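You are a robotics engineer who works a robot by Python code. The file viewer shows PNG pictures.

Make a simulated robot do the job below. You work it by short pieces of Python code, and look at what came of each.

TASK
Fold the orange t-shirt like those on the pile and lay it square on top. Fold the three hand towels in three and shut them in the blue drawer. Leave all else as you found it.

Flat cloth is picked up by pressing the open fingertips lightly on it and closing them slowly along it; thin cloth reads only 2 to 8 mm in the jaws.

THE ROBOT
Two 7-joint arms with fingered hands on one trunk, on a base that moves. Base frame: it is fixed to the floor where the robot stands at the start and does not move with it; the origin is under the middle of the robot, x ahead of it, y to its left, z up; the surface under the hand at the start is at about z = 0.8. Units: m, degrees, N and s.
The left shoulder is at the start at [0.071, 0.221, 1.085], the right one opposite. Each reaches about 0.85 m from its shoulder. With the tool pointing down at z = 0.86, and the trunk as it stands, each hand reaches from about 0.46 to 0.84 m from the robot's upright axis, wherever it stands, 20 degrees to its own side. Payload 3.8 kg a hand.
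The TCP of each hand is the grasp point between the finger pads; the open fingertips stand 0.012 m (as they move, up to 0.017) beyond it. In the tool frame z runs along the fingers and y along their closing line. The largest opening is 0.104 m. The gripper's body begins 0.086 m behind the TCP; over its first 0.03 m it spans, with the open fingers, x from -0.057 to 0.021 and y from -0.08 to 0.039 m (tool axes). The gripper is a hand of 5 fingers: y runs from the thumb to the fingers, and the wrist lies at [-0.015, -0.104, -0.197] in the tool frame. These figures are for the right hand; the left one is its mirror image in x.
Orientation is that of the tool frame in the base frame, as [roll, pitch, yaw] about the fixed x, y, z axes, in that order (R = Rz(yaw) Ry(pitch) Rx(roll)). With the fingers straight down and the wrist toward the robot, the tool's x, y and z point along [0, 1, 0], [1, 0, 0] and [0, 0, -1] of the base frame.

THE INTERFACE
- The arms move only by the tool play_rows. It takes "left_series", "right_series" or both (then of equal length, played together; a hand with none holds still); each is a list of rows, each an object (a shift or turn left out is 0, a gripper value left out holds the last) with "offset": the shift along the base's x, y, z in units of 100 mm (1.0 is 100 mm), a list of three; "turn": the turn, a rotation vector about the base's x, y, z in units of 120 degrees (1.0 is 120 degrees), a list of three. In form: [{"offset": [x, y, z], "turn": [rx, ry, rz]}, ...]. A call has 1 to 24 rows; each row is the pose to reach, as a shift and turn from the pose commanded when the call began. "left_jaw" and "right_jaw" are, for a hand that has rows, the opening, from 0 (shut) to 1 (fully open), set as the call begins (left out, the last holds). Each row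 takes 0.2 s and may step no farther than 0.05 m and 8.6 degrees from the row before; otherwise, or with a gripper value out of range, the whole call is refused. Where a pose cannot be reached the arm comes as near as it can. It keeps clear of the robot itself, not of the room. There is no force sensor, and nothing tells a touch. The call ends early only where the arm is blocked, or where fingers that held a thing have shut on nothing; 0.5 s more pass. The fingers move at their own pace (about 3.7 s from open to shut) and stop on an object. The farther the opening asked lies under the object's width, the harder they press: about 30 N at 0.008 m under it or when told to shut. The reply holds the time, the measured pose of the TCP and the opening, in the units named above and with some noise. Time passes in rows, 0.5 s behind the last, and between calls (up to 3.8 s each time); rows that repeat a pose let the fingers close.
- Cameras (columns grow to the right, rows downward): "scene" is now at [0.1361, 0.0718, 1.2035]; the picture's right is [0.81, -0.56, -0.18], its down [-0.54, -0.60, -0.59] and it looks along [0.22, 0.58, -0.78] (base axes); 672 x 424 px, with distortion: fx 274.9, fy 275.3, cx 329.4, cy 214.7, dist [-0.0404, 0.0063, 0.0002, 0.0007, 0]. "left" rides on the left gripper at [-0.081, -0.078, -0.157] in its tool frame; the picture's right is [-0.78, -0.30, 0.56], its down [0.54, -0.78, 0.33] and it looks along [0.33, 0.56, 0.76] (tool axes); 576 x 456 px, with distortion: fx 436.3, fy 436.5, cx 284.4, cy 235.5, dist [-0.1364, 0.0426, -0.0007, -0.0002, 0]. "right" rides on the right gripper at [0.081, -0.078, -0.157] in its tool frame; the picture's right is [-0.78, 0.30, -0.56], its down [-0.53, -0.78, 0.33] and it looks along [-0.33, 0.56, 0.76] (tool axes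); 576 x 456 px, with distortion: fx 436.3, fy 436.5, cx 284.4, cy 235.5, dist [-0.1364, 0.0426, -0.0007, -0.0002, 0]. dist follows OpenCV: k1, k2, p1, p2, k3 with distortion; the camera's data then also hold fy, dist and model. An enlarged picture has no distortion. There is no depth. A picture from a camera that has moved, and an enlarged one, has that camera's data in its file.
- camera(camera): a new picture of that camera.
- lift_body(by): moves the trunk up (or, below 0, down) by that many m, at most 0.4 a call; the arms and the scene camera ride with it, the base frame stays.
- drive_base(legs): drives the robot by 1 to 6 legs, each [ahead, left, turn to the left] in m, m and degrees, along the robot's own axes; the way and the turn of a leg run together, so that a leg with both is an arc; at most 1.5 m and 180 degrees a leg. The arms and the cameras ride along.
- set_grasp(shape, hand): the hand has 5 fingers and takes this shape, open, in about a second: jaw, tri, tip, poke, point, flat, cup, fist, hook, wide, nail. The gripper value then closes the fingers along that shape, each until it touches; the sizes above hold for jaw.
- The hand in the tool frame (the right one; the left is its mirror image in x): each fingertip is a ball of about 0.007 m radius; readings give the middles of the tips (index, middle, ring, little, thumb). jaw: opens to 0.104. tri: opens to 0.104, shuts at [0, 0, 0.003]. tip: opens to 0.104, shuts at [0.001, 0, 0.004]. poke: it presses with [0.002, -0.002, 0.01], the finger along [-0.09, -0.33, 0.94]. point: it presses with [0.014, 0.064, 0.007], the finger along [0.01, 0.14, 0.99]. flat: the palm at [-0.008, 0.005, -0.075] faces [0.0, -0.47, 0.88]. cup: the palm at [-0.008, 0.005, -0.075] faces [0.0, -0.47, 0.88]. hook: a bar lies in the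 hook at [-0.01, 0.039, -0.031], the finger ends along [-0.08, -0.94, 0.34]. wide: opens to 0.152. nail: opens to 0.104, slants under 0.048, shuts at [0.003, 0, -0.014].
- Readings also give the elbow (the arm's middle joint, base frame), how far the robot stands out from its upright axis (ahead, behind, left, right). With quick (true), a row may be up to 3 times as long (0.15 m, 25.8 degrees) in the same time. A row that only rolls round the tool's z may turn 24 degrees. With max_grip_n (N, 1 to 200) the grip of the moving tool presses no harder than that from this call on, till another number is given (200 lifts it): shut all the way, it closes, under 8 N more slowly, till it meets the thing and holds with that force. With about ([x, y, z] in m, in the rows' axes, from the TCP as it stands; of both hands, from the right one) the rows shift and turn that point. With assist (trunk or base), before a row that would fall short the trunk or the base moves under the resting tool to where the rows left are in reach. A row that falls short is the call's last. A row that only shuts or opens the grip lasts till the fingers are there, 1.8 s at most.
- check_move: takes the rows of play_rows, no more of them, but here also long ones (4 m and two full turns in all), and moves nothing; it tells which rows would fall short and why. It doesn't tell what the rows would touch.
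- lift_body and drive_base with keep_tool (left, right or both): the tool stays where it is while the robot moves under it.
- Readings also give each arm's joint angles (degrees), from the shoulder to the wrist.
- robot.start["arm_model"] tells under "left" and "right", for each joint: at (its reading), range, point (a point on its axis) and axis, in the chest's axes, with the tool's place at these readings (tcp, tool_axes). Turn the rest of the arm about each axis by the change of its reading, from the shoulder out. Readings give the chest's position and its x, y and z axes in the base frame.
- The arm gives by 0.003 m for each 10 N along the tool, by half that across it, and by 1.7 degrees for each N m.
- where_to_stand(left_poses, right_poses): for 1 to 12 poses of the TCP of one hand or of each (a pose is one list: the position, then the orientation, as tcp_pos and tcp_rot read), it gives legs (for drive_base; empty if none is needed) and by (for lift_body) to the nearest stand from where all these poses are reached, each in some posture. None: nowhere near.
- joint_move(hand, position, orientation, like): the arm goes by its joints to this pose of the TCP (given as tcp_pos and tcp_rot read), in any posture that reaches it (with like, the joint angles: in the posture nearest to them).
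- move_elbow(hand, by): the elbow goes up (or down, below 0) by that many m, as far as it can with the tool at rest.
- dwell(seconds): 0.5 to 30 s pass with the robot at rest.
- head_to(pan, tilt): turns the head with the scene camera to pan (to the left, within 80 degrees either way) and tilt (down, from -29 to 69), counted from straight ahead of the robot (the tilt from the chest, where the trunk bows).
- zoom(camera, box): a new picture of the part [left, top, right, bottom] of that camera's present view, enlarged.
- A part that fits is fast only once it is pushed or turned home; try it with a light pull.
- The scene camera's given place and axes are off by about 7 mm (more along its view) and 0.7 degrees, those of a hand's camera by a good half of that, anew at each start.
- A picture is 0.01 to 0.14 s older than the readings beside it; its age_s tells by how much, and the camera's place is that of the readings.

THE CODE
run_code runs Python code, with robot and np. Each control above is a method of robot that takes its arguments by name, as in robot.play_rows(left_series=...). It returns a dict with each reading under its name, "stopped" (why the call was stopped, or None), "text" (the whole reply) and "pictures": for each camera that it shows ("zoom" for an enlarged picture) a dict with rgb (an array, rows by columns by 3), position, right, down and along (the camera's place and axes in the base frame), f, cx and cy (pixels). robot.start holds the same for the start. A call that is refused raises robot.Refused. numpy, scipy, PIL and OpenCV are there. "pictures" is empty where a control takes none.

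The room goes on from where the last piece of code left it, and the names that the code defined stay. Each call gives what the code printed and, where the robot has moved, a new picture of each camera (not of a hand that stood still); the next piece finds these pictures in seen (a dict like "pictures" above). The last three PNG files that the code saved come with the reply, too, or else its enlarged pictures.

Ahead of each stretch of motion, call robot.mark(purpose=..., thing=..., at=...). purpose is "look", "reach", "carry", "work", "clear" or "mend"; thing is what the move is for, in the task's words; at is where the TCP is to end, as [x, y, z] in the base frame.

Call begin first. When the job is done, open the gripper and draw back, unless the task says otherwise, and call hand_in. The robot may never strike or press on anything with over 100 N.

Request:
begin()

```text
The code runs in /workdir/runs/start0.
t: 0.0
left_tcp_pos: [0.328, 0.4577, 0.8894]
left_tcp_rot: [179.7, 0.2, 90.5]
left_gripper_width: 0.1037
left_shape: jaw
left_fingertips: [[-0.0063, 0.058, 0.0025], [0.0105, 0.0594, 0.0042], [0.0287, 0.0594, -0.0003], [0.0432, 0.0577, -0.0188], [0.0004, -0.0585, 0.0022]]
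left_joint angles: [-19.3, 35.6, 63.0, 135.1, 67.8, -92.3, -5.2]
left_elbow: [-0.0341, 0.412, 0.8889]
right_tcp_pos: [0.5969, 0.0032, 0.8517]
right_tcp_rot: [179.7, -0.2, 90.0]
right_gripper_width: 0.1037
right_shape: jaw
right_fingertips: [[0.0065, 0.0586, 0.0023], [-0.0111, 0.0591, 0.0041], [-0.028, 0.059, 0.0007], [-0.0434, 0.0573, -0.0191], [-0.0002, -0.0593, 0.0016]]
right_joint angles: [69.8, 15.5, -57.0, 93.0, 25.3, -91.2, 55.3]
right_elbow: [0.322, -0.2751, 0.9441]
trunk travel left (down, up): [-0.17, 0.287]
robot x, y, heading: [0.0024, -0.0015, 0.2]
stands out: [0.67, 0.32, 0.52, 0.35]
chest position: [0.0322, 0.0002, 1.0935]
chest axes: [[0.9769, 0.0, -0.2137], [0.0, 1.0, -0.0001], [0.2137, 0.0001, 0.9769]]
head pan, tilt: [56.2, 45.9]
at 0 s; pictures: scene, right, left
```

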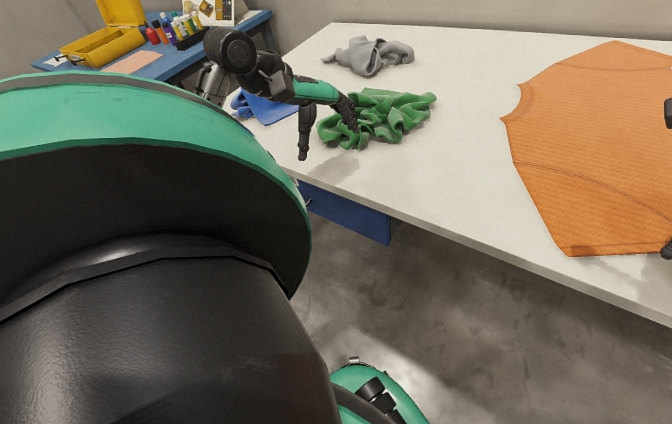

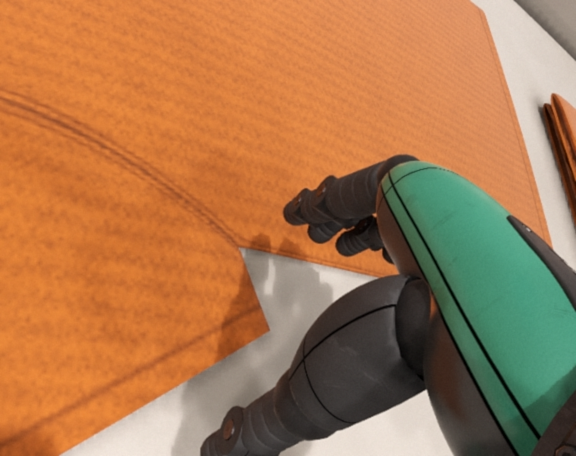

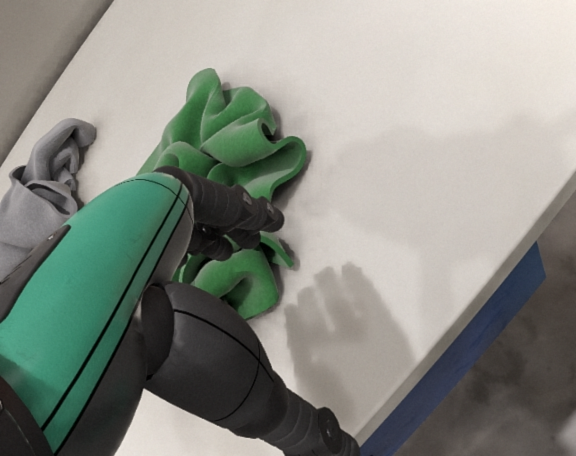

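```python
import json
for k,v in robot.start.items():
    if k not in ('pictures','text'): print(k, v)
print({k:{a:b for a,b in v.items() if a!='rgb'} for k,v in robot.start['pictures'].items()})
print([m for m in dir(robot) if not m.startswith('_')])
from PIL import Image
pics={}
def keep(name,p):
    pics[name]=p
    Image.fromarray(p['rgb']).save(name+'.png')
for k in robot.start['pictures']: pics['start_'+k]=robot.start['pictures'][k]
robot.mark(purpose='look',thing='orange t-shirt and the pile',at=[0.597,0.003,0.852])
r=robot.head_to(pan=0,tilt=40)
print(r['text'])
```

```text
stopped None
t 0.0
left_tcp_pos [0.328, 0.4577, 0.8894]
left_tcp_rot [179.7, 0.2, 90.5]
left_gripper_width 0.1037
left_shape jaw
left_fingertips [[-0.0063, 0.058, 0.0025], [0.0105, 0.0594, 0.0042], [0.0287, 0.0594, -0.0003], [0.0432, 0.0577, -0.0188], [0.0004, -0.0585, 0.0022]]
left_joint angles [-19.3, 35.6, 63.0, 135.1, 67.8, -92.3, -5.2]
left_elbow [-0.0341, 0.412, 0.8889]
right_tcp_pos [0.5969, 0.0032, 0.8517]
right_tcp_rot [179.7, -0.2, 90.0]
right_gripper_width 0.1037
right_shape jaw
right_fingertips [[0.0065, 0.0586, 0.0023], [-0.0111, 0.0591, 0.0041], [-0.028, 0.059, 0.0007], [-0.0434, 0.0573, -0.0191], [-0.0002, -0.0593, 0.0016]]
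right_joint angles [69.8, 15.5, -57.0, 93.0, 25.3, -91.2, 55.3]
right_elbow [0.322, -0.2751, 0.9441]
trunk travel left (down, up) [-0.17, 0.287]
robot x, y, heading [0.0024, -0.0015, 0.2]
stands out [0.67, 0.32, 0.52, 0.35]
chest position [0.0322, 0.0002, 1.0935]
chest axes [[0.9769, 0.0, -0.2137], [0.0, 1.0, -0.0001], [0.2137, 0.0001, 0.9769]]
head pan, tilt [56.2, 45.9]
arm_model {'left': {'at': [-19.29, 35.57, 62.97, 135.08, 67.85, -92.27, -5.23], 'range': [[-66.0, 170.0], [-23.0, 147.0], [-147.0, 147.0], [2.0, 144.0], [-164.0, 164.0], [-115.0, 115.0], [-172.0, 172.0]], 'point': [[0.0397, 0.152, 0.0002], [0.0397, 0.221, 0.0002], [0.0162, 0.272, -0.067], [-0.021, 0.4123, -0.2139], [0.0504, 0.4501, -0.1407], [0.1873, 0.4723, 0.034], [0.2292, 0.4725, -0.0016]], 'axis': [[0.0, -1.0, -0.0001], [0.944, 0.0001, -0.3301], [0.2685, -0.5818, 0.7677], [0.7536, -0.3696, -0.5436], [-0.6138, -0.0997, -0.7831], [0.0663, -0.995, 0.0747], [-0.7617, -0.0021, 0.6479]], 'slides': [False, False, False, False, False, False, False], 'tcp': [0.3324, 0.4575, -0.1356], 'tool_axes': [[-0.0072, 1.0, -0.0053], [0.9758, 0.0082, 0.2184], [0.2184, -0.0036, -0.9758]]}, 'right': {'at': [69.76, 15.52, -57.0, 92.99, 25.26, -91.17, 55.34], 'range': [[-66.0, 170.0], [-23.0, 147.0], [-147.0, 147.0], [2.0, 144.0], [-164.0, 164.0], [-115.0, 115.0], [-172.0, 172.0]], 'point': [[0.0397, -0.1522, 0.0002], [0.0397, -0.2212, 0.0002], [0.1189, -0.2446, -0.029], [0.3155, -0.2754, -0.0843], [0.3797, -0.1959, -0.0462], [0.458, -0.0128, 0.0542], [0.5, -0.0126, 0.0186]], 'axis': [[0.0, -1.0, -0.0001], [-0.3458, 0.0001, -0.9383], [0.9041, -0.2675, -0.3332], [0.1533, -0.5248, 0.8373], [0.3511, 0.821, 0.4503], [0.5329, -0.5706, 0.6248], [0.7626, 0.0037, -0.6469]], 'slides': [False, False, False, False, False, False, False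], 'tcp': [0.6032, 0.0031, -0.1152], 'tool_axes': [[-0.0013, 1.0, 0.0042], [0.9756, 0.0003, 0.2197], [0.2197, 0.0044, -0.9756]]}}
{'scene': {'position': array([0.1361, 0.0718, 1.2035]), 'right': array([ 0.8116, -0.5566, -0.1775]), 'down': array([-0.5393, -0.5969, -0.5941]), 'along': array([ 0.2247,  0.5779, -0.7846]), 'f': 274.9, 'cx': 329.4, 'cy': 214.7, 'fy': 275.3, 'dist': array([-0.0404,  0.0063,  0.0002,  0.0007,  0.    ]), 'model': 'radial', 'age_s': 0.037}, 'right': {'position': array([0.5181, 0.0837, 1.0092]), 'right': array([ 0.2937, -0.778 ,  0.5553]), 'down': array([-0.7753, -0.5337, -0.3377]), 'along': array([ 0.5592, -0.3313, -0.76  ]), 'f': 436.3, 'cx': 284.4, 'cy': 235.5, 'fy': 436.5, 'dist': array([-0.1364,  0.0426, -0.0007, -0.0002,  0.    ]), 'model': 'radial', 'age_s': 0.038}, 'left': {'position': array([0.2501, 0.3769, 1.0466]), 'right': array([-0.2879, -0.781 , -0.5542]), 'down': array([-0.7801,  0.5269, -0.3374]), 'along': array([ 0.5555,  0.3351, -0.761 ]), 'f': 436.3, 'cx': 284.4, 'cy': 235.5, 'fy': 436.5, 'dist': array([-0.1364,  0.0426, -0.0007, -0.0002,  0.    ]), 'model': 'radial', 'age_s': 0.027}}
['Refused', 'start']
t: 1.6
left_tcp_pos: [0.328, 0.4577, 0.8894]
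left_tcp_rot: [179.7, 0.2, 90.5]
left_gripper_width: 0.1037
left_shape: jaw
left_fingertips: [[-0.0063, 0.058, 0.0025], [0.0105, 0.0594, 0.0042], [0.0287, 0.0594, -0.0003], [0.0432, 0.0577, -0.0188], [0.0004, -0.0585, 0.0022]]
left_joint angles: [-19.3, 35.6, 63.0, 135.1, 67.8, -92.3, -5.2]
left_elbow: [-0.0341, 0.412, 0.8889]
right_tcp_pos: [0.5969, 0.0032, 0.8517]
right_tcp_rot: [179.7, -0.2, 90.0]
right_gripper_width: 0.1037
right_shape: jaw
right_fingertips: [[0.0065, 0.0586, 0.0023], [-0.0111, 0.0591, 0.0041], [-0.028, 0.059, 0.0007], [-0.0434, 0.0573, -0.0191], [-0.0002, -0.0593, 0.0016]]
right_joint angles: [69.8, 15.5, -57.0, 93.0, 25.3, -91.2, 55.3]
right_elbow: [0.322, -0.2751, 0.9441]
trunk travel left (down, up): [-0.17, 0.287]
robot x, y, heading: [0.0024, -0.0015, 0.2]
stands out: [0.67, 0.32, 0.52, 0.35]
chest position: [0.0322, 0.0002, 1.0935]
chest axes: [[0.9769, 0.0, -0.2137], [0.0, 1.0, -0.0001], [0.2137, 0.0001, 0.9769]]
head pan, tilt: [0.0, 40.0]
at 2 s; pictures: scene
```

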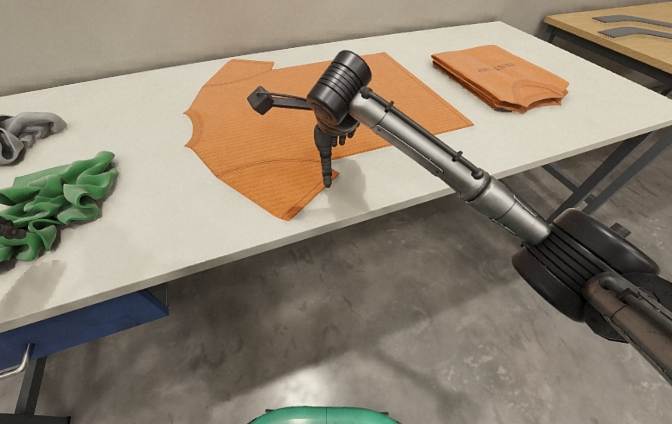

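```python
pics['s1']=seen['scene']
print({a:b for a,b in seen['scene'].items() if a!='rgb'})
r=robot.zoom(camera='scene',box=[420,25,580,125])
keep('z_pile',r['pictures']['zoom'])
print({a:b for a,b in r['pictures']['zoom'].items() if a!='rgb'}, r['pictures']['zoom']['rgb'].shape)
r=robot.zoom(camera='scene',box=[170,30,490,232])
keep('z_shirt',r['pictures']['zoom'])
r=robot.zoom(camera='scene',box=[0,90,240,400])
keep('z_left',r['pictures']['zoom'])
```

```text
{'position': array([1.8030e-01, 1.0000e-04, 1.2033e+00]), 'right': array([-5.e-04, -1.e+00,  2.e-04]), 'down': array([-7.912e-01,  3.000e-04, -6.116e-01]), 'along': array([ 6.116e-01, -5.000e-04, -7.912e-01]), 'f': 274.9, 'cx': 329.4, 'cy': 214.7, 'fy': 275.3, 'dist': array([-0.0404,  0.0063,  0.0002,  0.0007,  0.    ]), 'model': 'radial', 'age_s': 0.026}
{'position': array([1.8030e-01, 1.0000e-04, 1.2033e+00]), 'right': array([-5.e-04, -1.e+00,  2.e-04]), 'down': array([-7.912e-01,  3.000e-04, -6.116e-01]), 'along': array([ 6.116e-01, -5.000e-04, -7.912e-01]), 'f': 1076.2, 'cx': -355.2, 'cy': 775.7, 'age_s': 0.026} (422, 672, 3)
at 2 s; pictures: z_pile.png, z_shirt.png, z_left.png
```

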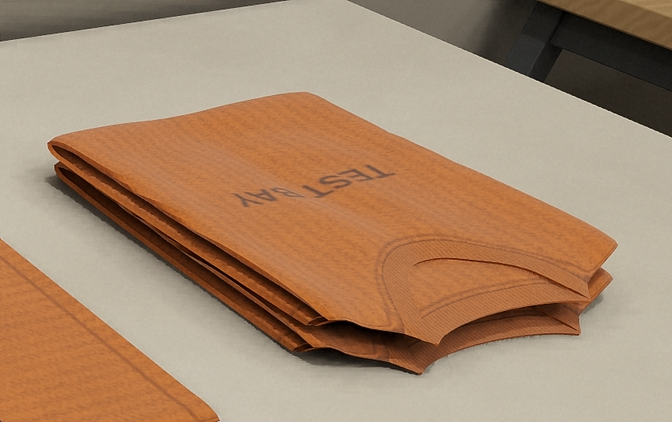

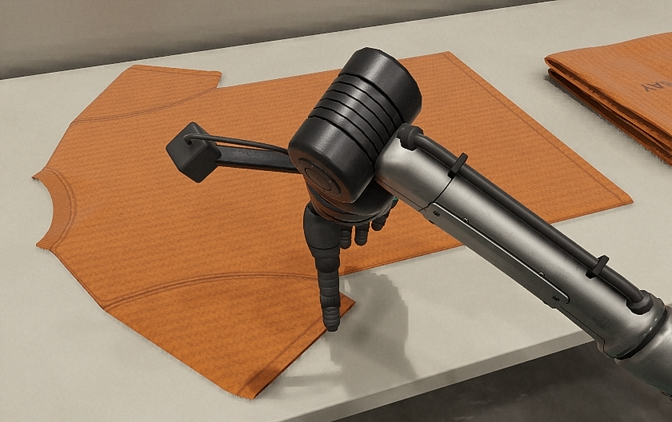

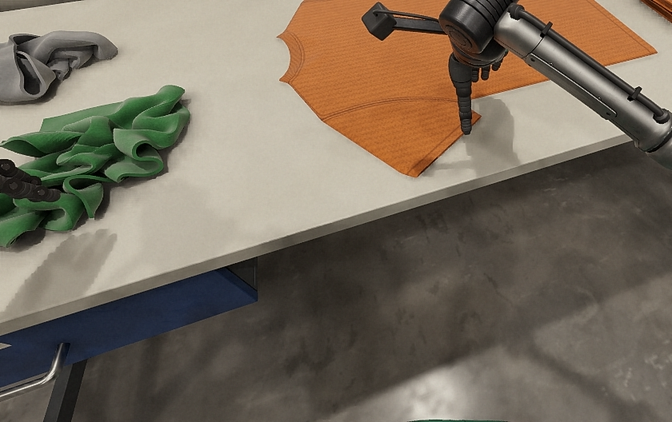

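```python
import cv2
from scipy.spatial.transform import Rotation as Rot
def Kd(p):
    K=np.array([[p['f'],0,p['cx']],[0,p.get('fy',p['f']),p['cy']],[0,0,1.]])
    return K, np.array(p.get('dist',np.zeros(5)),float)
def Rc(p): return np.array([p['right'],p['down'],p['along']],float)
def ray(p,uv):
    K,d=Kd(p)
    n=cv2.undistortPointsIter(np.array(uv,float).reshape(-1,1,2),K,d,None,None,(3,50,1e-9)).reshape(-1,2)
    v=np.c_[n,np.ones(len(n))]@Rc(p)
    return v/np.linalg.norm(v,axis=1,keepdims=True)
def onz(p,uv,z):
    v=ray(p,uv); o=np.array(p['position'])
    out=o+v*((z-o[2])/v[:,2:3])
    return out[0] if np.array(uv).ndim==1 else out
def proj(p,X):
    X=np.array(X,float).reshape(-1,3)
    c=(X-p['position'])@Rc(p).T
    K,d=Kd(p)
    x=c[:,0]/c[:,2]; y=c[:,1]/c[:,2]; r2=x*x+y*y
    k=1+d[0]*r2+d[1]*r2*r2+d[4]*r2**3
    xd=x*k+2*d[2]*x*y+d[3]*(r2+2*x*x); yd=y*k+d[2]*(r2+2*y*y)+2*d[3]*x*y
    uv=np.c_[K[0,0]*xd+K[0,2],K[1,1]*yd+K[1,2]]
    uv[(c[:,2]<=0.01)|(r2>4)]=-1e4
    return uv
def tri(obs):
    A=np.zeros((3,3));b=np.zeros(3);L=[]
    for p,uv in obs:
        v=ray(p,uv)[0];o=np.array(p['position']);M=np.eye(3)-np.outer(v,v);A+=M;b+=M@o;L.append((M,o))
    X=np.linalg.solve(A,b)
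    return X,[round(float(np.linalg.norm(M@(X-o))),4) for M,o in L]
print('tri armpit',tri([(pics['start_right'],(239,247)),(pics['z_shirt'],(343,277))]))
print('tri sleeve corner',tri([(pics['start_right'],(270,330)),(pics['z_shirt'],(355,302))]))
print('tri hem far',tri([(pics['start_right'],(484,11)),(pics['z_shirt'],(449,51))]))
print('tri pile',tri([(pics['start_right'],(552,95)),(pics['z_pile'],(50,141))]))
for z in (0.78,0.79,0.8,0.81):
    print(z, onz(pics['s1'],[(0,331),(672,130),(499,21),(0,97)],z).round(3).tolist())
```

```text
tri armpit (array([ 0.67619235, -0.00301373,  0.76201373]), [0.0084, 0.0084])
tri sleeve corner (array([ 0.61405957, -0.02246929,  0.79109658]), [0.0019, 0.0019])
tri hem far (array([ 1.23542722, -0.19095537,  0.80381274]), [0.0128, 0.0128])
tri pile (array([ 1.1610284 , -0.33805818,  0.82176969]), [0.01, 0.01])
0.78 [[0.283, 0.504, 0.78], [0.8, -0.938, 0.78], [1.629, -0.778, 0.78], [0.978, 1.043, 0.78]]
0.79 [[0.281, 0.492, 0.79], [0.786, -0.916, 0.79], [1.595, -0.76, 0.79], [0.96, 1.018, 0.79]]
0.8 [[0.279, 0.48, 0.8], [0.771, -0.893, 0.8], [1.561, -0.741, 0.8], [0.941, 0.994, 0.8]]
0.81 [[0.276, 0.469, 0.81], [0.756, -0.871, 0.81], [1.526, -0.723, 0.81], [0.922, 0.969, 0.81]]
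at 2 s; pictures: none, as the robot has not moved
```

```python
ZT=0.79
def ortho(p,xr,yr,z=None,res=0.002,ang=0,org=(0,0),grid=0.1,name=None,marks=None):
    # image up = +u (ahead), image left = +v ; (u,v) frame is rotated by ang about org
    z=ZT if z is None else z
    us=np.arange(xr[1],xr[0],-res); vs=np.arange(yr[1],yr[0],-res)
    U,V=np.meshgrid(us,vs,indexing='ij')
    c,s=np.cos(np.radians(ang)),np.sin(np.radians(ang))
    X=np.stack([org[0]+c*U-s*V,org[1]+s*U+c*V,np.full_like(U,z)],-1)
    uv=proj(p,X.reshape(-1,3)).reshape(U.shape+(2,)).astype(np.float32)
    im=cv2.remap(np.ascontiguousarray(p['rgb']),uv[...,0],uv[...,1],cv2.INTER_CUBIC)
    if grid:
        ov=im.copy()
        for u in np.arange(np.ceil(xr[0]/grid)*grid,xr[1],grid):
            i=int(round((xr[1]-u)/res)); cv2.line(ov,(0,i),(im.shape[1],i),(0,0,255),1); cv2.putText(im,'%.2f'%u,(2,i-2),0,0.4,(255,255,0),1);cv2.putText(ov,'%.2f'%u,(2,i-2),0,0.4,(255,255,0),1)
        for v in np.arange(np.ceil(yr[0]/grid)*grid,yr[1],grid):
            j=int(round((yr[1]-v)/res)); cv2.line(ov,(j,0),(j,im.shape[0]),(0,0,255),1); cv2.putText(im,'%.2f'%v,(j+2,12),0,0.4,(255,255,0),1);cv2.putText(ov,'%.2f'%v,(j+2,12),0,0.4,(255,255,0),1)
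        im=cv2.addWeighted(im,0.7,ov,0.3,0)
    if marks is not None:
        for m in marks: cv2.circle(im,(int(round((yr[1]-m[1])/res)),int(round((xr[1]-m[0])/res))),3,(255,0,255),-1)
    if name: Image.fromarray(im).save(name+'.png')
    return im
ortho(pics['s1'],(0.1,1.7),(-1.0,1.1),name='o1')
ortho(pics['start_scene'],(0.0,1.5),(-0.3,1.5),name='o2')
```

```text
at 2 s; pictures: o1.png, o2.png
```

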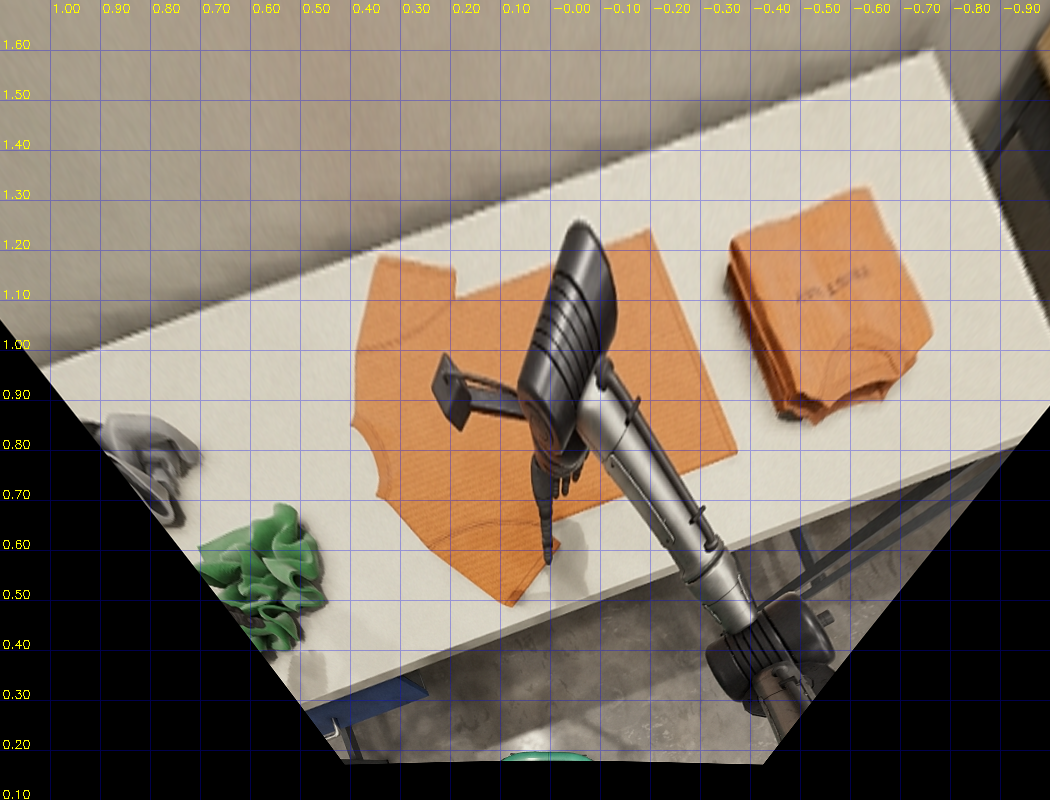

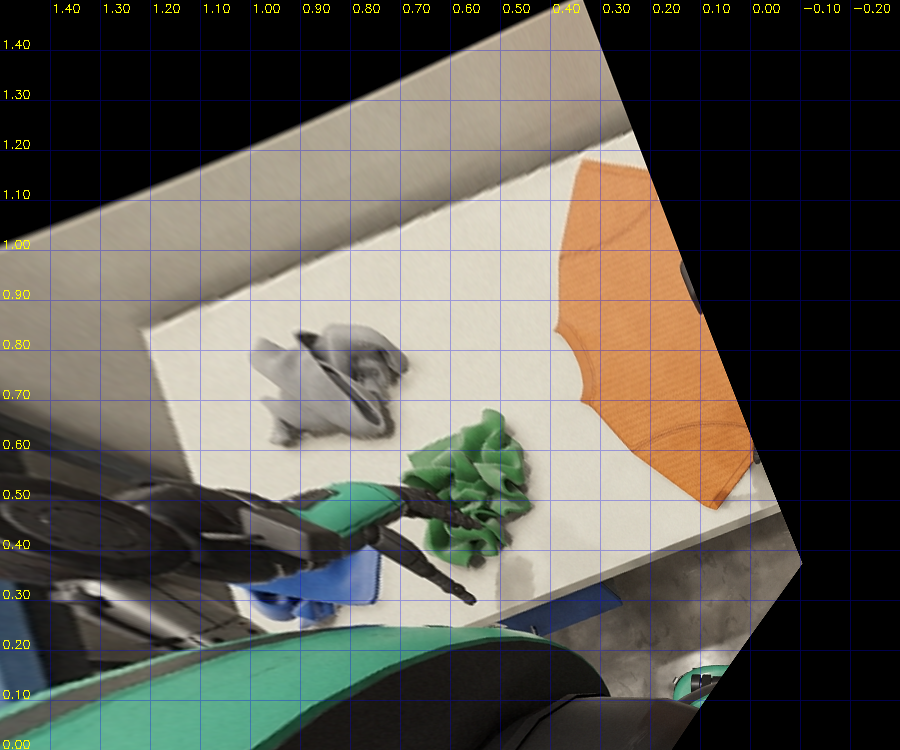

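```python
AM=robot.start['arm_model']
def fk(side,q,allp=False):
    m=AM[side]; R=np.eye(3); t=np.zeros(3); P=[];A=[]
    for i in range(7):
        p=np.array(m['point'][i]); a=np.array(m['axis'][i]); a=a/np.linalg.norm(a)
        P.append(R@p+t);A.append(R@a)
        Ri=Rot.from_rotvec(a*np.radians(q[i]-m['at'][i])).as_matrix()
        t=R@(p-Ri@p)+t; R=R@Ri
    pos=R@np.array(m['tcp'])+t; Rt=R@np.array(m['tool_axes']).T
    return (pos,Rt,np.array(P),np.array(A)) if allp else (pos,Rt)
for s in ('left','right'):
    pos,Rt,P,A=fk(s,AM[s]['at'],True)
    print(s,np.round(Rt.T@(P[5]-pos),3),np.round(Rt.T@(P[6]-pos),3),np.round(Rt.T@A[6],3), np.linalg.norm(P[3]-P[1]),np.linalg.norm(P[5]-P[3]))
s1=pics['s1']
e=onz(s1,[(0,324),(336,223),(672,126)],0.79); print(e, np.degrees(np.arctan2(e[-1,0]-e[0,0],e[0,1]-e[-1,1])))
r=robot.zoom(camera='scene',box=[200,160,400,280]); keep('z_edge',r['pictures']['zoom'])
def toT(X,a=20.5):
    X=np.array(X,float);c,s=np.cos(np.radians(a)),np.sin(np.radians(a))
    return np.stack([c*X[...,0]+s*X[...,1],-s*X[...,0]+c*X[...,1]],-1)
zs=pics['z_shirt']
pts=dict(colL=(32,178),colN=(36,246),shF=(75,120),slF1=(133,65),slF2=(221,72),apF=(218,86),hemF=(449,51),hemN=(633,202),apN=(343,277),slN2=(355,302),slN1=(250,399),shN=(102,309))
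for k,v in pts.items(): print(k,toT(onz(zs,v,0.793)).round(3))
ortho(s1,(0.35,1.35),(-1.4,0.7),ang=20.5,name='o1')
```

```text
left [ 0.015 -0.104 -0.197] [ 0.015 -0.071 -0.153] [-0.    -0.602 -0.799] 0.2934603721118066 0.3293073032897995
right [-0.015 -0.104 -0.197] [-0.015 -0.071 -0.153] [-0.     0.602  0.799] 0.293502180571116 0.32931331585588824
[[ 0.29098999  0.49988762  0.79      ]
 [ 0.48032492 -0.01240618  0.79      ]
 [ 0.80411082 -0.93061274  0.79      ]] 19.73292280067729
colL [0.927 0.075]
colN [0.779 0.077]
shF [1.064 0.01 ]
slF1 [ 1.221 -0.096]
slF2 [ 1.144 -0.228]
apF [ 1.097 -0.212]
hemF [ 1.086 -0.617]
hemN [ 0.608 -0.624]
apN [ 0.605 -0.236]
slN2 [ 0.564 -0.233]
slN1 [ 0.48  -0.097]
shN [0.647 0.017]
at 2 s; pictures: z_edge.png, o1.png
```

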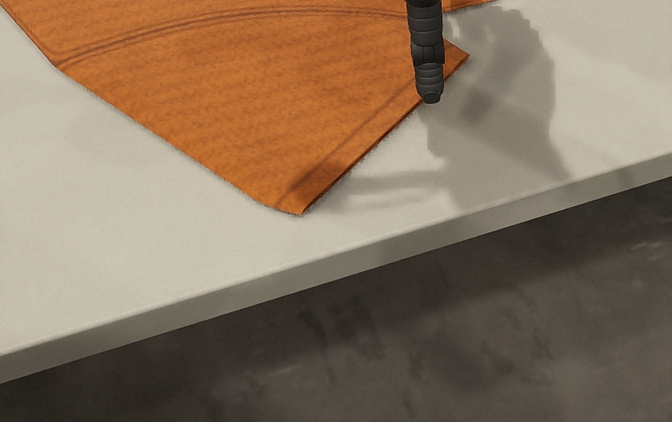

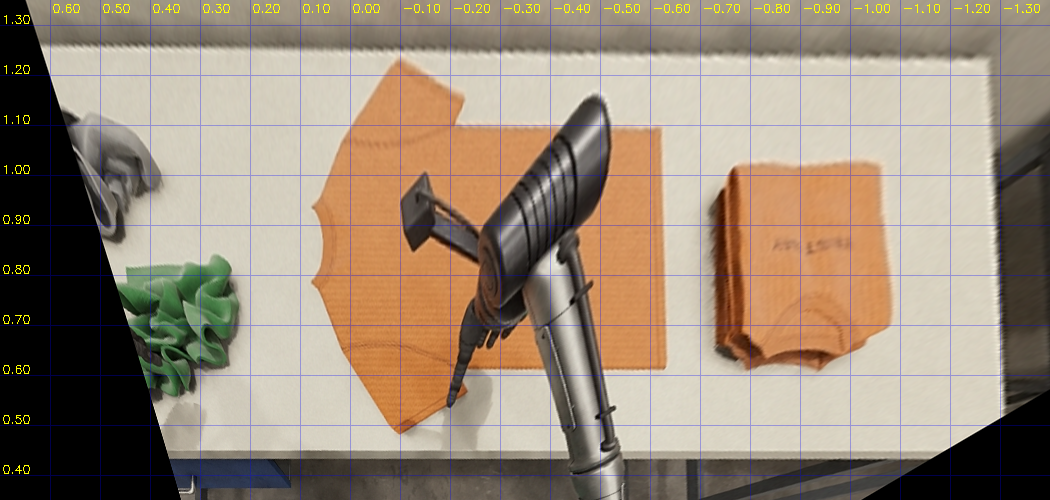

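```python
TA=20.3
cT,sT=np.cos(np.radians(TA)),np.sin(np.radians(TA))
RT=Rot.from_euler('z',TA,degrees=True).as_matrix()
def W(u,v=None,z=None):
    if v is None: u,v,z=u
    return RT@np.array([u,v,z],float)
def T(X): return np.array(X,float)@RT
R0=np.array([[0,1,0],[1,0,0],[0,0,-1.]]).T
def ori(yaw=0,tilt=0,side=0):
    # yaw: heading of thumb->fingers line in table frame; tilt: fingers pointing forward(+) ; side: roll about closing line
    return RT@Rot.from_euler('z',yaw,degrees=True).as_matrix()@Rot.from_euler('y',-tilt,degrees=True).as_matrix()@Rot.from_euler('x',side,degrees=True).as_matrix()@R0
def pose(p,R): return [float(x) for x in p]+[float(x) for x in Rot.from_matrix(R).as_euler('xyz',degrees=True)]
for ul,ur,tl in [(1.19,1.07,0),(1.19,1.07,15),(1.08,1.08,0),(1.15,1.07,0)]:
    r=robot.where_to_stand(left_poses=[pose(W(ul,-0.1,0.803),ori(0,tl))],right_poses=[pose(W(ur,-0.59,0.803),ori(0,tl))])
    print(ul,ur,tl,r['text'])
r=robot.check_move(right_series=[{'offset':[1.5,-2,-0.5]},{'offset':[2.3,-2,-0.5]},{'offset':[3.0,-2,-0.5]},{'offset':[3.5,-2,-0.5]}]); print(r['text'])
```

```text
1.19 1.07 0 legs: None
by: None
1.19 1.07 15 legs: None
by: None
1.08 1.08 0 legs: [[0.45, -0.225, 0.0], [0.0, 0.0, 15.0]]
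by: 0.0
1.15 1.07 0 legs: None
by: None
right hand would fall short: row 2, 3, 4 (row 2: the arm is stretched; short by 0.034 m and 0.0 degrees; no clear posture reaches the last pose from here; it does with the base 0.2 m ahead and 0.0 to the left; with assist the robot looks for a place from which the rows are in reach)
right fingertips at the last pose, as now bent (base frame): [[1.005, -0.191, 0.799], [1.006, -0.208, 0.798], [1.006, -0.225, 0.802], [1.004, -0.24, 0.821], [0.888, -0.197, 0.8]]
at 2 s; pictures: scene
```

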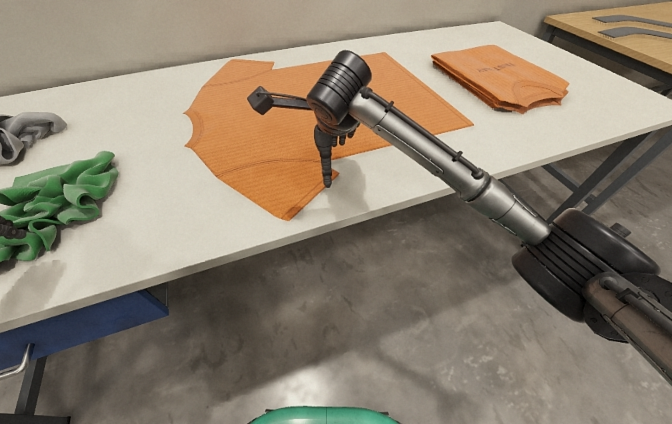

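```python
p0=np.array(robot.start['right_tcp_pos'])
for x in (0.78,0.8,0.82,0.85,0.88,0.92):
    r=robot.check_move(right_series=[{'offset':list((np.array([x,-0.221,0.803])-p0)*10)}]); print(x,r['text'].split('\n')[0])
for x,y in ((-1.2,0.0),(-1.5,0.0),(-2,0),(1.2,0),(1.3,0),(1.25,-0.6),(1.2,-1.2),(0.7,-1.6),(0.2,-1.6)):
    r=robot.where_to_stand(right_poses=[[x,y,0.9,180,0,90]]); print(x,y,r['text'].replace('\n',' '))
```

```text
0.78 every row is in reach
0.8 right hand would fall short: row 1 (row 1: the arm is stretched; short by 0.009 m and 0.0 degrees; the last pose is in reach with the trunk moved by -0.15 m; with assist the robot looks for a place from which the rows are in reach)
0.82 right hand would fall short: row 1 (row 1: the arm is stretched; short by 0.036 m and 0.0 degrees; the last pose is in reach with the trunk moved by -0.05 m; with assist the robot looks for a place from which the rows are in reach)
0.85 right hand would fall short: row 1 (row 1: the arm is stretched; short by 0.074 m and 0.0 degrees; the last pose is in reach with the trunk moved by -0.15 m; with assist the robot looks for a place from which the rows are in reach)
0.88 right hand would fall short: row 1 (row 1: the arm is stretched; short by 0.111 m and 0.0 degrees; no clear posture reaches the last pose from here; it does with the base 0.1 m ahead and 0.0 to the left and the trunk moved by -0.15; with assist the robot looks for a place from which the rows are in reach)
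0.92 right hand would fall short: row 1 (row 1: the arm is stretched; short by 0.157 m and 0.0 degrees; no clear posture reaches the last pose from here; it does with the base 0.2 m ahead and 0.0 to the left; with assist the robot looks for a place from which the rows are in reach)
-1.2 0.0 legs: [[-0.9, 0.15, 0.0]] by: 0.0
-1.5 0.0 legs: [[-1.2, 0.15, 0.0]] by: 0.0
-2 0 legs: None by: None
1.2 0 legs: [[0.375, -0.15, 0.0], [0.0, 0.0, 90.0]] by: 0.0
1.3 0 legs: None by: None
1.25 -0.6 legs: [[0.525, -0.45, 0.0], [0.0, 0.0, 15.0]] by: 0.0
1.2 -1.2 legs: [[0.6, -0.75, 0.0]] by: 0.0
0.7 -1.6 legs: [[0.45, -0.9, 0.0]] by: 0.0
0.2 -1.6 legs: [[0.0, -0.9, 0.0]] by: 0.0
at 2 s; pictures: scene
```

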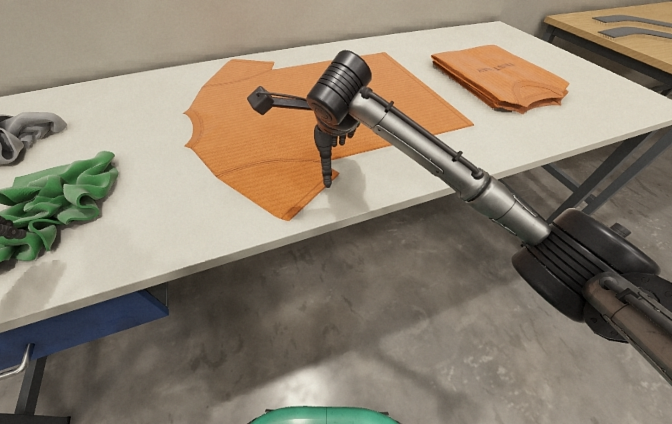

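```python
S=robot.start
from scipy.optimize import least_squares
def chest(S): return np.array(S['chest position']), np.array(S['chest axes']).T
def ik(side,pos,R,q0,ch=None,w=0.002):
    cp,cR=ch if ch is not None else chest(S)
    pl=cR.T@(np.array(pos)-cp); Rl=cR.T@R
    rg=np.array(AM[side]['range'],float); q0=np.clip(q0,rg[:,0]+2.1,rg[:,1]-2.1)
    def f(q):
        p,Rt=fk(side,q)
        return np.r_[(p-pl)*100,Rot.from_matrix(Rt@Rl.T).as_rotvec()*30,w*(q-q0)]
    s=least_squares(f,q0,bounds=(rg[:,0]+2,rg[:,1]-2),max_nfev=60)
    return s.x, np.linalg.norm(s.fun[:3])/100, np.degrees(np.linalg.norm(s.fun[3:6])/30)
def rows_to(side,targets,S_=None):
    S_=S_ or S
    p0=np.array(S_[side+'_tcp_pos']);Rr=Rot.from_euler('xyz',S_[side+'_tcp_rot'],degrees=True)
    return [{'offset':[float(x) for x in (np.array(p)-p0)*10],'turn':[float(x) for x in (Rot.from_matrix(R)*Rr.inv()).as_rotvec(degrees=True)/120]} for p,R in targets]
for y in (-0.15,-0.25,-0.35):
  for yaw in (0,30):
    R=Rot.from_euler('z',yaw,degrees=True).as_matrix()@R0
    xs=[0.6,0.5,0.46,0.43,0.4,0.37,0.34,0.31,0.28]
    r=robot.check_move(right_series=rows_to('right',[((x,y,0.81),R) for x in xs])); print(y,yaw,r['text'].split('\n')[0][:230])
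```

```text
-0.15 0 right hand would fall short: row 5, 6, 7, 8, 9 (row 5: joint 4 at its end (1 is at the shoulder); short by 0.007 m and 0.0 degrees; the last pose is in reach with the trunk moved by 0.15 m; with assist the robot looks for a place 
-0.15 30 right hand would fall short: row 6, 7, 8, 9 (row 6: joint 4 at its end (1 is at the shoulder); short by 0.022 m and 0.0 degrees; the last pose is in reach with the trunk moved by 0.15 m; with assist the robot looks for a place fro
-0.25 0 right hand would fall short: row 5, 6, 7, 8, 9 (row 5: joint 4 at its end (1 is at the shoulder); short by 0.01 m and 0.0 degrees; the last pose is in reach with the trunk moved by 0.15 m; with assist the robot looks for a place f
-0.25 30 right hand would fall short: row 7, 8, 9 (row 7: joint 4 at its end (1 is at the shoulder); short by 0.032 m and 0.0 degrees; the last pose is in reach with the trunk moved by 0.1 m; with assist the robot looks for a place from wh
-0.35 0 right hand would fall short: row 7, 8, 9 (row 7: joint 4 at its end (1 is at the shoulder); short by 0.025 m and 0.0 degrees; the last pose is in reach with the trunk moved by 0.1 m; with assist the robot looks for a place from wh
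-0.35 30 right hand would fall short: row 9 (row 9: joint 4 at its end (1 is at the shoulder); short by 0.011 m and 0.0 degrees; the last pose is in reach with the trunk moved by 0.05 m; with assist the robot looks for a place from which t
at 2 s; pictures: scene
```

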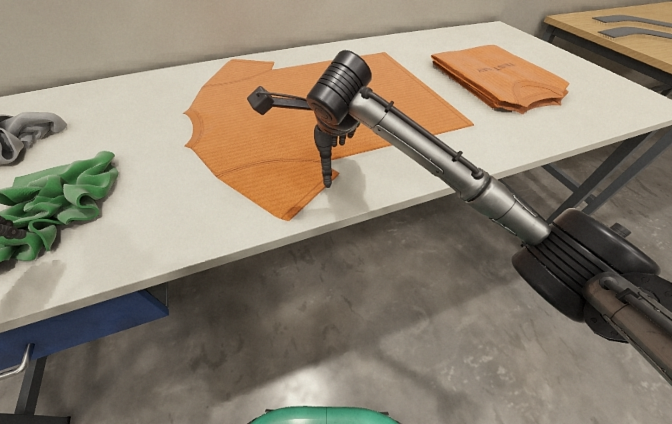

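```python
from scipy.spatial.transform import Slerp
CMD={}
def meas(side,r=None):
    r=r or S
    return np.array(r[side+'_tcp_pos'],float),Rot.from_euler('xyz',r[side+'_tcp_rot'],degrees=True).as_matrix()
def upd(r,sync=False):
    global S
    S=r
    if sync:
        for s in ('left','right'): CMD[s]=meas(s)
    if r.get('stopped'): print('STOPPED:',r['stopped'])
    return r
def base():
    x,y,h=S['robot x, y, heading']; t=T([x,y,0]); return np.array([t[0],t[1],h-TA])
def st():
    print('t',S['t'],'base',base().round(3),'trunk',S['trunk travel left (down, up)'],'chest',T(S['chest position']).round(3),'pitch',round(np.degrees(np.arcsin(-S['chest axes'][0][2])),1))
    for s in ('left','right'):
        p,R=meas(s); print(' ',s,T(p).round(4),'cmd',T(CMD[s][0]).round(4),'rot',np.round(S[s+'_tcp_rot'],1),'w',S[s+'_gripper_width'],'q',S[s+'_joint angles'],'elb',T(S[s+'_elbow']).round(2))
def leg(u,v,h):
    b=base(); th=np.radians(h-b[2]); d=np.array([u-b[0],v-b[1]])
    a=np.radians(b[2])+th/2
    l=np.array([np.cos(a)*d[0]+np.sin(a)*d[1],-np.sin(a)*d[0]+np.cos(a)*d[1]])/np.sinc(th/2/np.pi)
    return [float(l[0]),float(l[1]),float(h-b[2])]
def go(u,v,h=0,**k):
    r=robot.drive_base(legs=[leg(u,v,h)],**k); upd(r,True); return r
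def lift(by,**k):
    r=robot.lift_body(by=by,**k); upd(r,True); return r
def mark(purpose,thing,at): robot.mark(purpose=purpose,thing=thing,at=[float(x) for x in W(at)])
def snap(name,cam='scene'):
    p=robot.camera(camera=cam)['pictures'][cam]; pics[name]=p; return p
def zoom(name,box,cam='scene',save=True):
    p=robot.zoom(camera=cam,box=[int(round(b)) for b in box])['pictures']['zoom']; pics[name]=p
    if save: Image.fromarray(p['rgb']).save(name+'.png')
    return p
def top(p,ur,vr,z=None,res=0.002,name='top',grid=0.1,marks=None): return ortho(p,ur,vr,z=z,res=res,ang=TA,name=name,grid=grid,marks=marks)
def at(p,uv,z=None): return T(onz(p,uv,ZT if z is None else z))
upd(robot.start,True)
mark('reach','orange t-shirt',(0.5,-0.1,0.95))
lift(0.12); st()
r=go(0.02,-0.36,0); st(); print(r['text'])
```

```text
t 3.7 base [ 2.00e-03 -2.00e-03 -2.01e+01] trunk [-0.29, 0.167] chest [-0.007  0.003  1.218] pitch 4.3
  left [0.4667 0.3154 1.0086] cmd [0.4667 0.3154 1.0086] rot [179.9   0.3  90.5] w 0.1037 q [-16.4, 36.5, 52.4, 130.3, 60.0, -94.3, -5.3] elb [0.12 0.4  1.  ]
  right [ 0.5611 -0.2034  0.9702] cmd [ 0.5611 -0.2034  0.9702] rot [179.9  -0.2  90.1] w 0.1037 q [53.3, 3.0, -40.8, 81.9, 10.2, -89.0, 39.7] elb [ 0.18 -0.3   1.04]
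t 6.1 base [ 0.018 -0.356  0.   ] trunk [-0.29, 0.167] chest [ 0.008 -0.358  1.218] pitch 4.2
  left [0.3438 0.0998 1.0087] cmd [0.3438 0.0998 1.0087] rot [179.9   0.3 110.9] w 0.1037 q [-16.3, 36.7, 52.5, 130.2, 60.0, -94.4, -5.3] elb [-0.01  0.05  1.  ]
  right [ 0.6134 -0.3545  0.9719] cmd [ 0.6134 -0.3545  0.9719] rot [ 1.798e+02 -1.000e-01  1.104e+02] w 0.1037 q [53.4, 3.1, -40.8, 82.1, 10.2, -89.1, 39.8] elb [ 0.29 -0.58  1.04]
t: 6.1
left_tcp_pos: [0.2878, 0.2129, 1.0087]
left_tcp_rot: [179.9, 0.3, 110.9]
left_gripper_width: 0.1037
left_shape: jaw
left_fingertips: [[-0.0063, 0.058, 0.0025], [0.0105, 0.0594, 0.0042], [0.0287, 0.0594, -0.0003], [0.0432, 0.0577, -0.0188], [0.0004, -0.0585, 0.0022]]
left_joint angles: [-16.3, 36.7, 52.5, 130.2, 60.0, -94.4, -5.3]
left_elbow: [-0.031, 0.0459, 1.003]
right_tcp_pos: [0.6983, -0.1197, 0.9719]
right_tcp_rot: [179.8, -0.1, 110.4]
right_gripper_width: 0.1037
right_shape: jaw
right_fingertips: [[0.0065, 0.0586, 0.0023], [-0.0111, 0.0591, 0.0041], [-0.028, 0.059, 0.0007], [-0.0434, 0.0573, -0.0191], [-0.0002, -0.0593, 0.0016]]
right_joint angles: [53.4, 3.1, -40.8, 82.1, 10.2, -89.1, 39.8]
right_elbow: [0.468, -0.4429, 1.0412]
trunk travel left (down, up): [-0.29, 0.167]
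robot x, y, heading: [0.1403, -0.3277, 20.3]
stands out: [0.67, 0.36, 0.52, 0.33]
chest position: [0.1319, -0.3332, 1.2182]
chest axes: [[0.9347, 0.3476, -0.0741], [-0.3487, 0.9372, -0.0019], [0.0688, 0.0276, 0.9972]]
head pan, tilt: [0.0, 39.9]
at 6 s; pictures: scene, right, left
```

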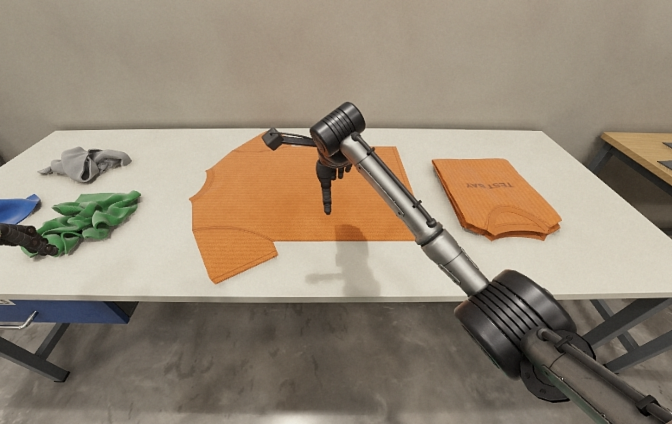

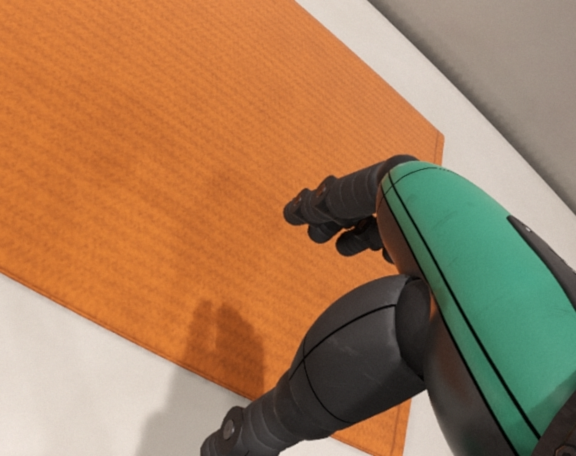

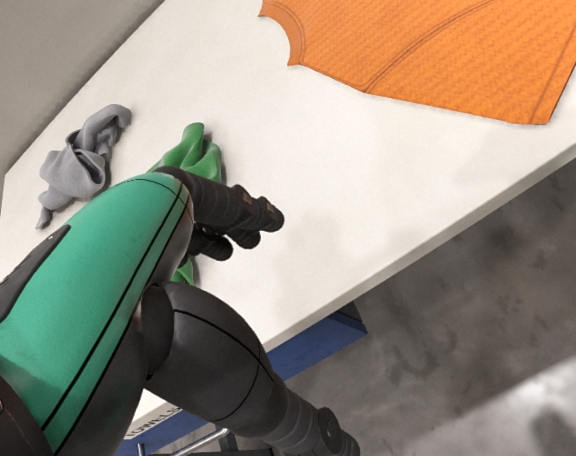

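```python
np.set_printoptions(suppress=True,linewidth=200)
pics['s2']=seen['scene'];pics['r2']=seen['right'];pics['l2']=seen['left']
zoom('z_pile2',[420,148,576,248])
zoom('z_sl2',[170,150,330,300])
top(pics['s2'],(0.35,1.35),(-1.4,0.9))
```

```text
at 6 s; pictures: z_pile2.png, z_sl2.png, top.png
```

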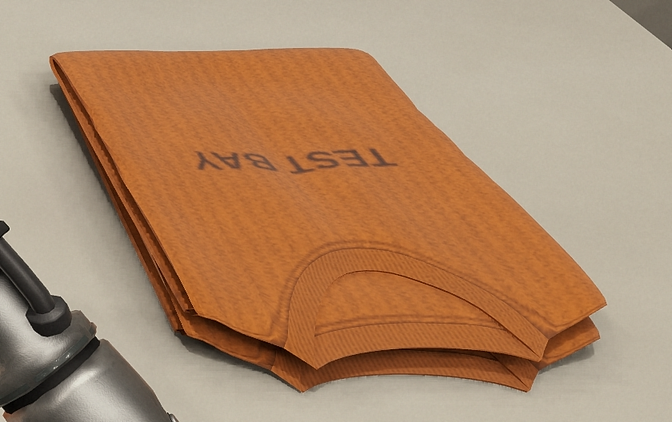

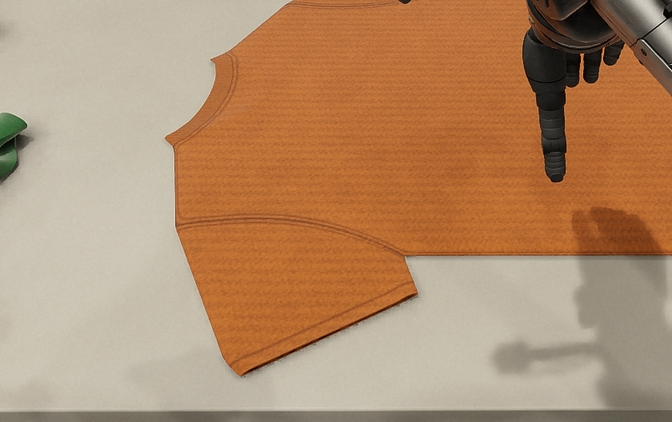

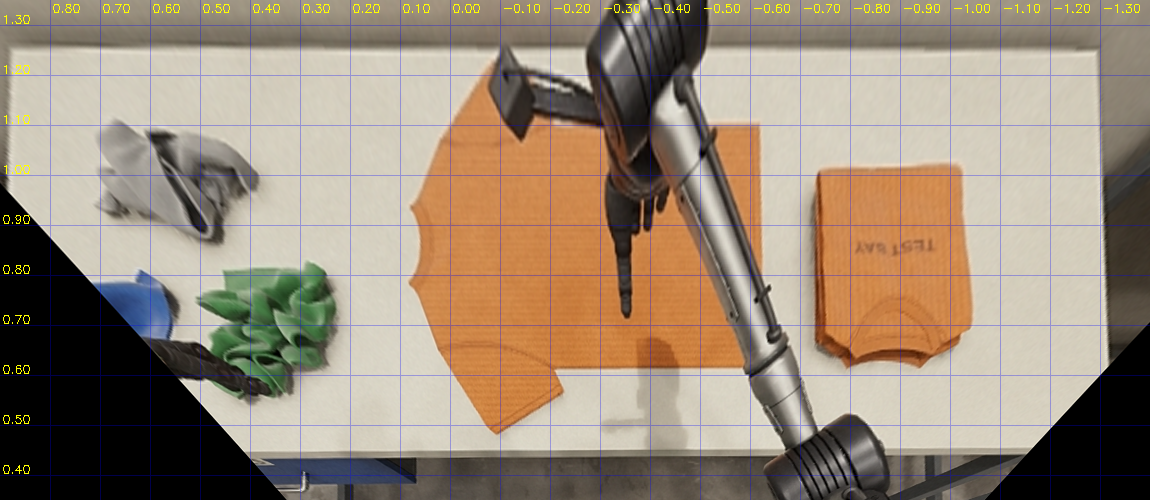

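```python
P=pics
def tt(name,obs):
    X,e=tri([(P[a],b) for a,b in obs]); print(name,T(X).round(4),e); return T(X)
tt('slN2 scene',[('z_shirt',(355,302)),('z_sl2',(417,292))])
tt('slN2 s2+r',[('start_right',(270,330)),('z_sl2',(417,292))])
tt('apN s2+r',[('start_right',(239,247)),('z_sl2',(405,255))])
tt('slN1 scene',[('z_shirt',(250,399)),('z_sl2',(241,376))])
tt('slN1 l+s',[('l2',(547,124)),('z_sl2',(241,376))])
tt('colN l+s',[('l2',(288,64)),('z_sl2',(165,138))])
tt('colN s+s',[('z_shirt',(36,246)),('z_sl2',(165,138))])
tt('hemF r+r',[('start_right',(484,11)),('r2',(444,134))])
print('pile')
a=tt('collar L',[('z_pile',(437,344)),('z_pile2',(317,368))])
b=tt('collar R',[('z_pile',(589,298)),('z_pile2',(542,361))])
c=tt('sh R',[('z_pile',(617,243)),('z_pile2',(607,305))])
d=tt('sh L',[('z_pile',(327,320)),('z_pile2',(197,314))])
e=tt('far L',[('z_pile',(48,143)),('z_pile2',(50,57))])
f=tt('far R',[('z_pile',(310,93)),('z_pile2',(364,50))])
g=tt('low collar L',[('z_pile',(420,374)),('z_pile2',(301,392))])
h=tt('low collar R',[('z_pile',(580,334)),('z_pile2',(527,392))])
h=tt('T',[('z_pile',(393,173)),('z_pile2',(396,166))])
for n,uv in dict(colL=(211,58),colN=(165,138),shN=(177,228),slN1=(241,376),slN2=(417,292),apN=(405,255),edge=(300,411)).items(): print(n,at(P['z_sl2'],uv,0.793).round(4))
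for n,uv in dict(slN1=(547,124),colN=(288,64)).items(): print('L',n,at(P['l2'],uv,0.793).round(4))
for n,uv in dict(hemF=(444,134),e1=(0,272),e2=(330,433),h1=(411,400),h2=(403,455)).items(): print('R',n,at(P['r2'],uv,0.793).round(4))
for n,uv in dict(slN2=(270,330),apN=(239,247)).items(): print('R0',n,at(P['start_right'],uv,0.793).round(4))
```

```text
slN2 scene [ 0.562  -0.2297  0.7972] [0.0009, 0.0009]
slN2 s2+r [ 0.5651 -0.2303  0.7978] [0.0024, 0.0024]
apN s2+r [ 0.6138 -0.2113  0.7919] [0.0023, 0.0023]
slN1 scene [ 0.4791 -0.0949  0.7937] [0.0004, 0.0004]
slN1 l+s [ 0.4806 -0.0932  0.7895] [0.0006, 0.0006]
colN l+s [0.7958 0.0914 0.7783] [0.0002, 0.0002]
colN s+s [0.7782 0.0794 0.7932] [0.0001, 0.0001]
hemF r+r [ 1.1041 -0.6057  0.8135] [0.0017, 0.0017]
pile
collar L [ 0.6165 -0.7977  0.8077] [0.0009, 0.0009]
collar R [ 0.6261 -0.9473  0.8059] [0.0003, 0.0003]
sh R [ 0.6637 -1.0052  0.8185] [0.0003, 0.0003]
sh L [ 0.6529 -0.7304  0.819 ] [0.0012, 0.0012]
far L [ 0.9663 -0.7195  0.8129] [0.0007, 0.0007]
far R [ 0.9617 -0.9831  0.8211] [0.0029, 0.0029]
low collar L [ 0.6133 -0.7944  0.7879] [0.0009, 0.0009]
low collar R [ 0.6141 -0.9416  0.7874] [0.0009, 0.0009]
T [ 0.8122 -0.9385  0.8176] [0.0002, 0.0002]
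colL [0.9313 0.079  0.793 ]
colN [0.7786 0.0796 0.793 ]
shN [0.644  0.0177 0.793 ]
slN1 [ 0.4791 -0.0947  0.793 ]
slN2 [ 0.5662 -0.2284  0.793 ]
apN [ 0.6101 -0.211   0.793 ]
edge [ 0.4476 -0.1513  0.793 ]
L slN1 [ 0.4779 -0.0921  0.793 ]
L colN [0.7759 0.0887 0.793 ]
R hemF [ 1.1443 -0.6276  0.793 ]
R e1 [ 0.6161 -0.229   0.793 ]
R e2 [ 0.6243 -0.5353  0.793 ]
R h1 [ 0.6951 -0.6332  0.793 ]
R h2 [ 0.6359 -0.6348  0.793 ]
R0 slN2 [ 0.5684 -0.2351  0.793 ]
R0 apN [ 0.6156 -0.2122  0.793 ]
at 6 s; pictures: none, as the robot has not moved
```

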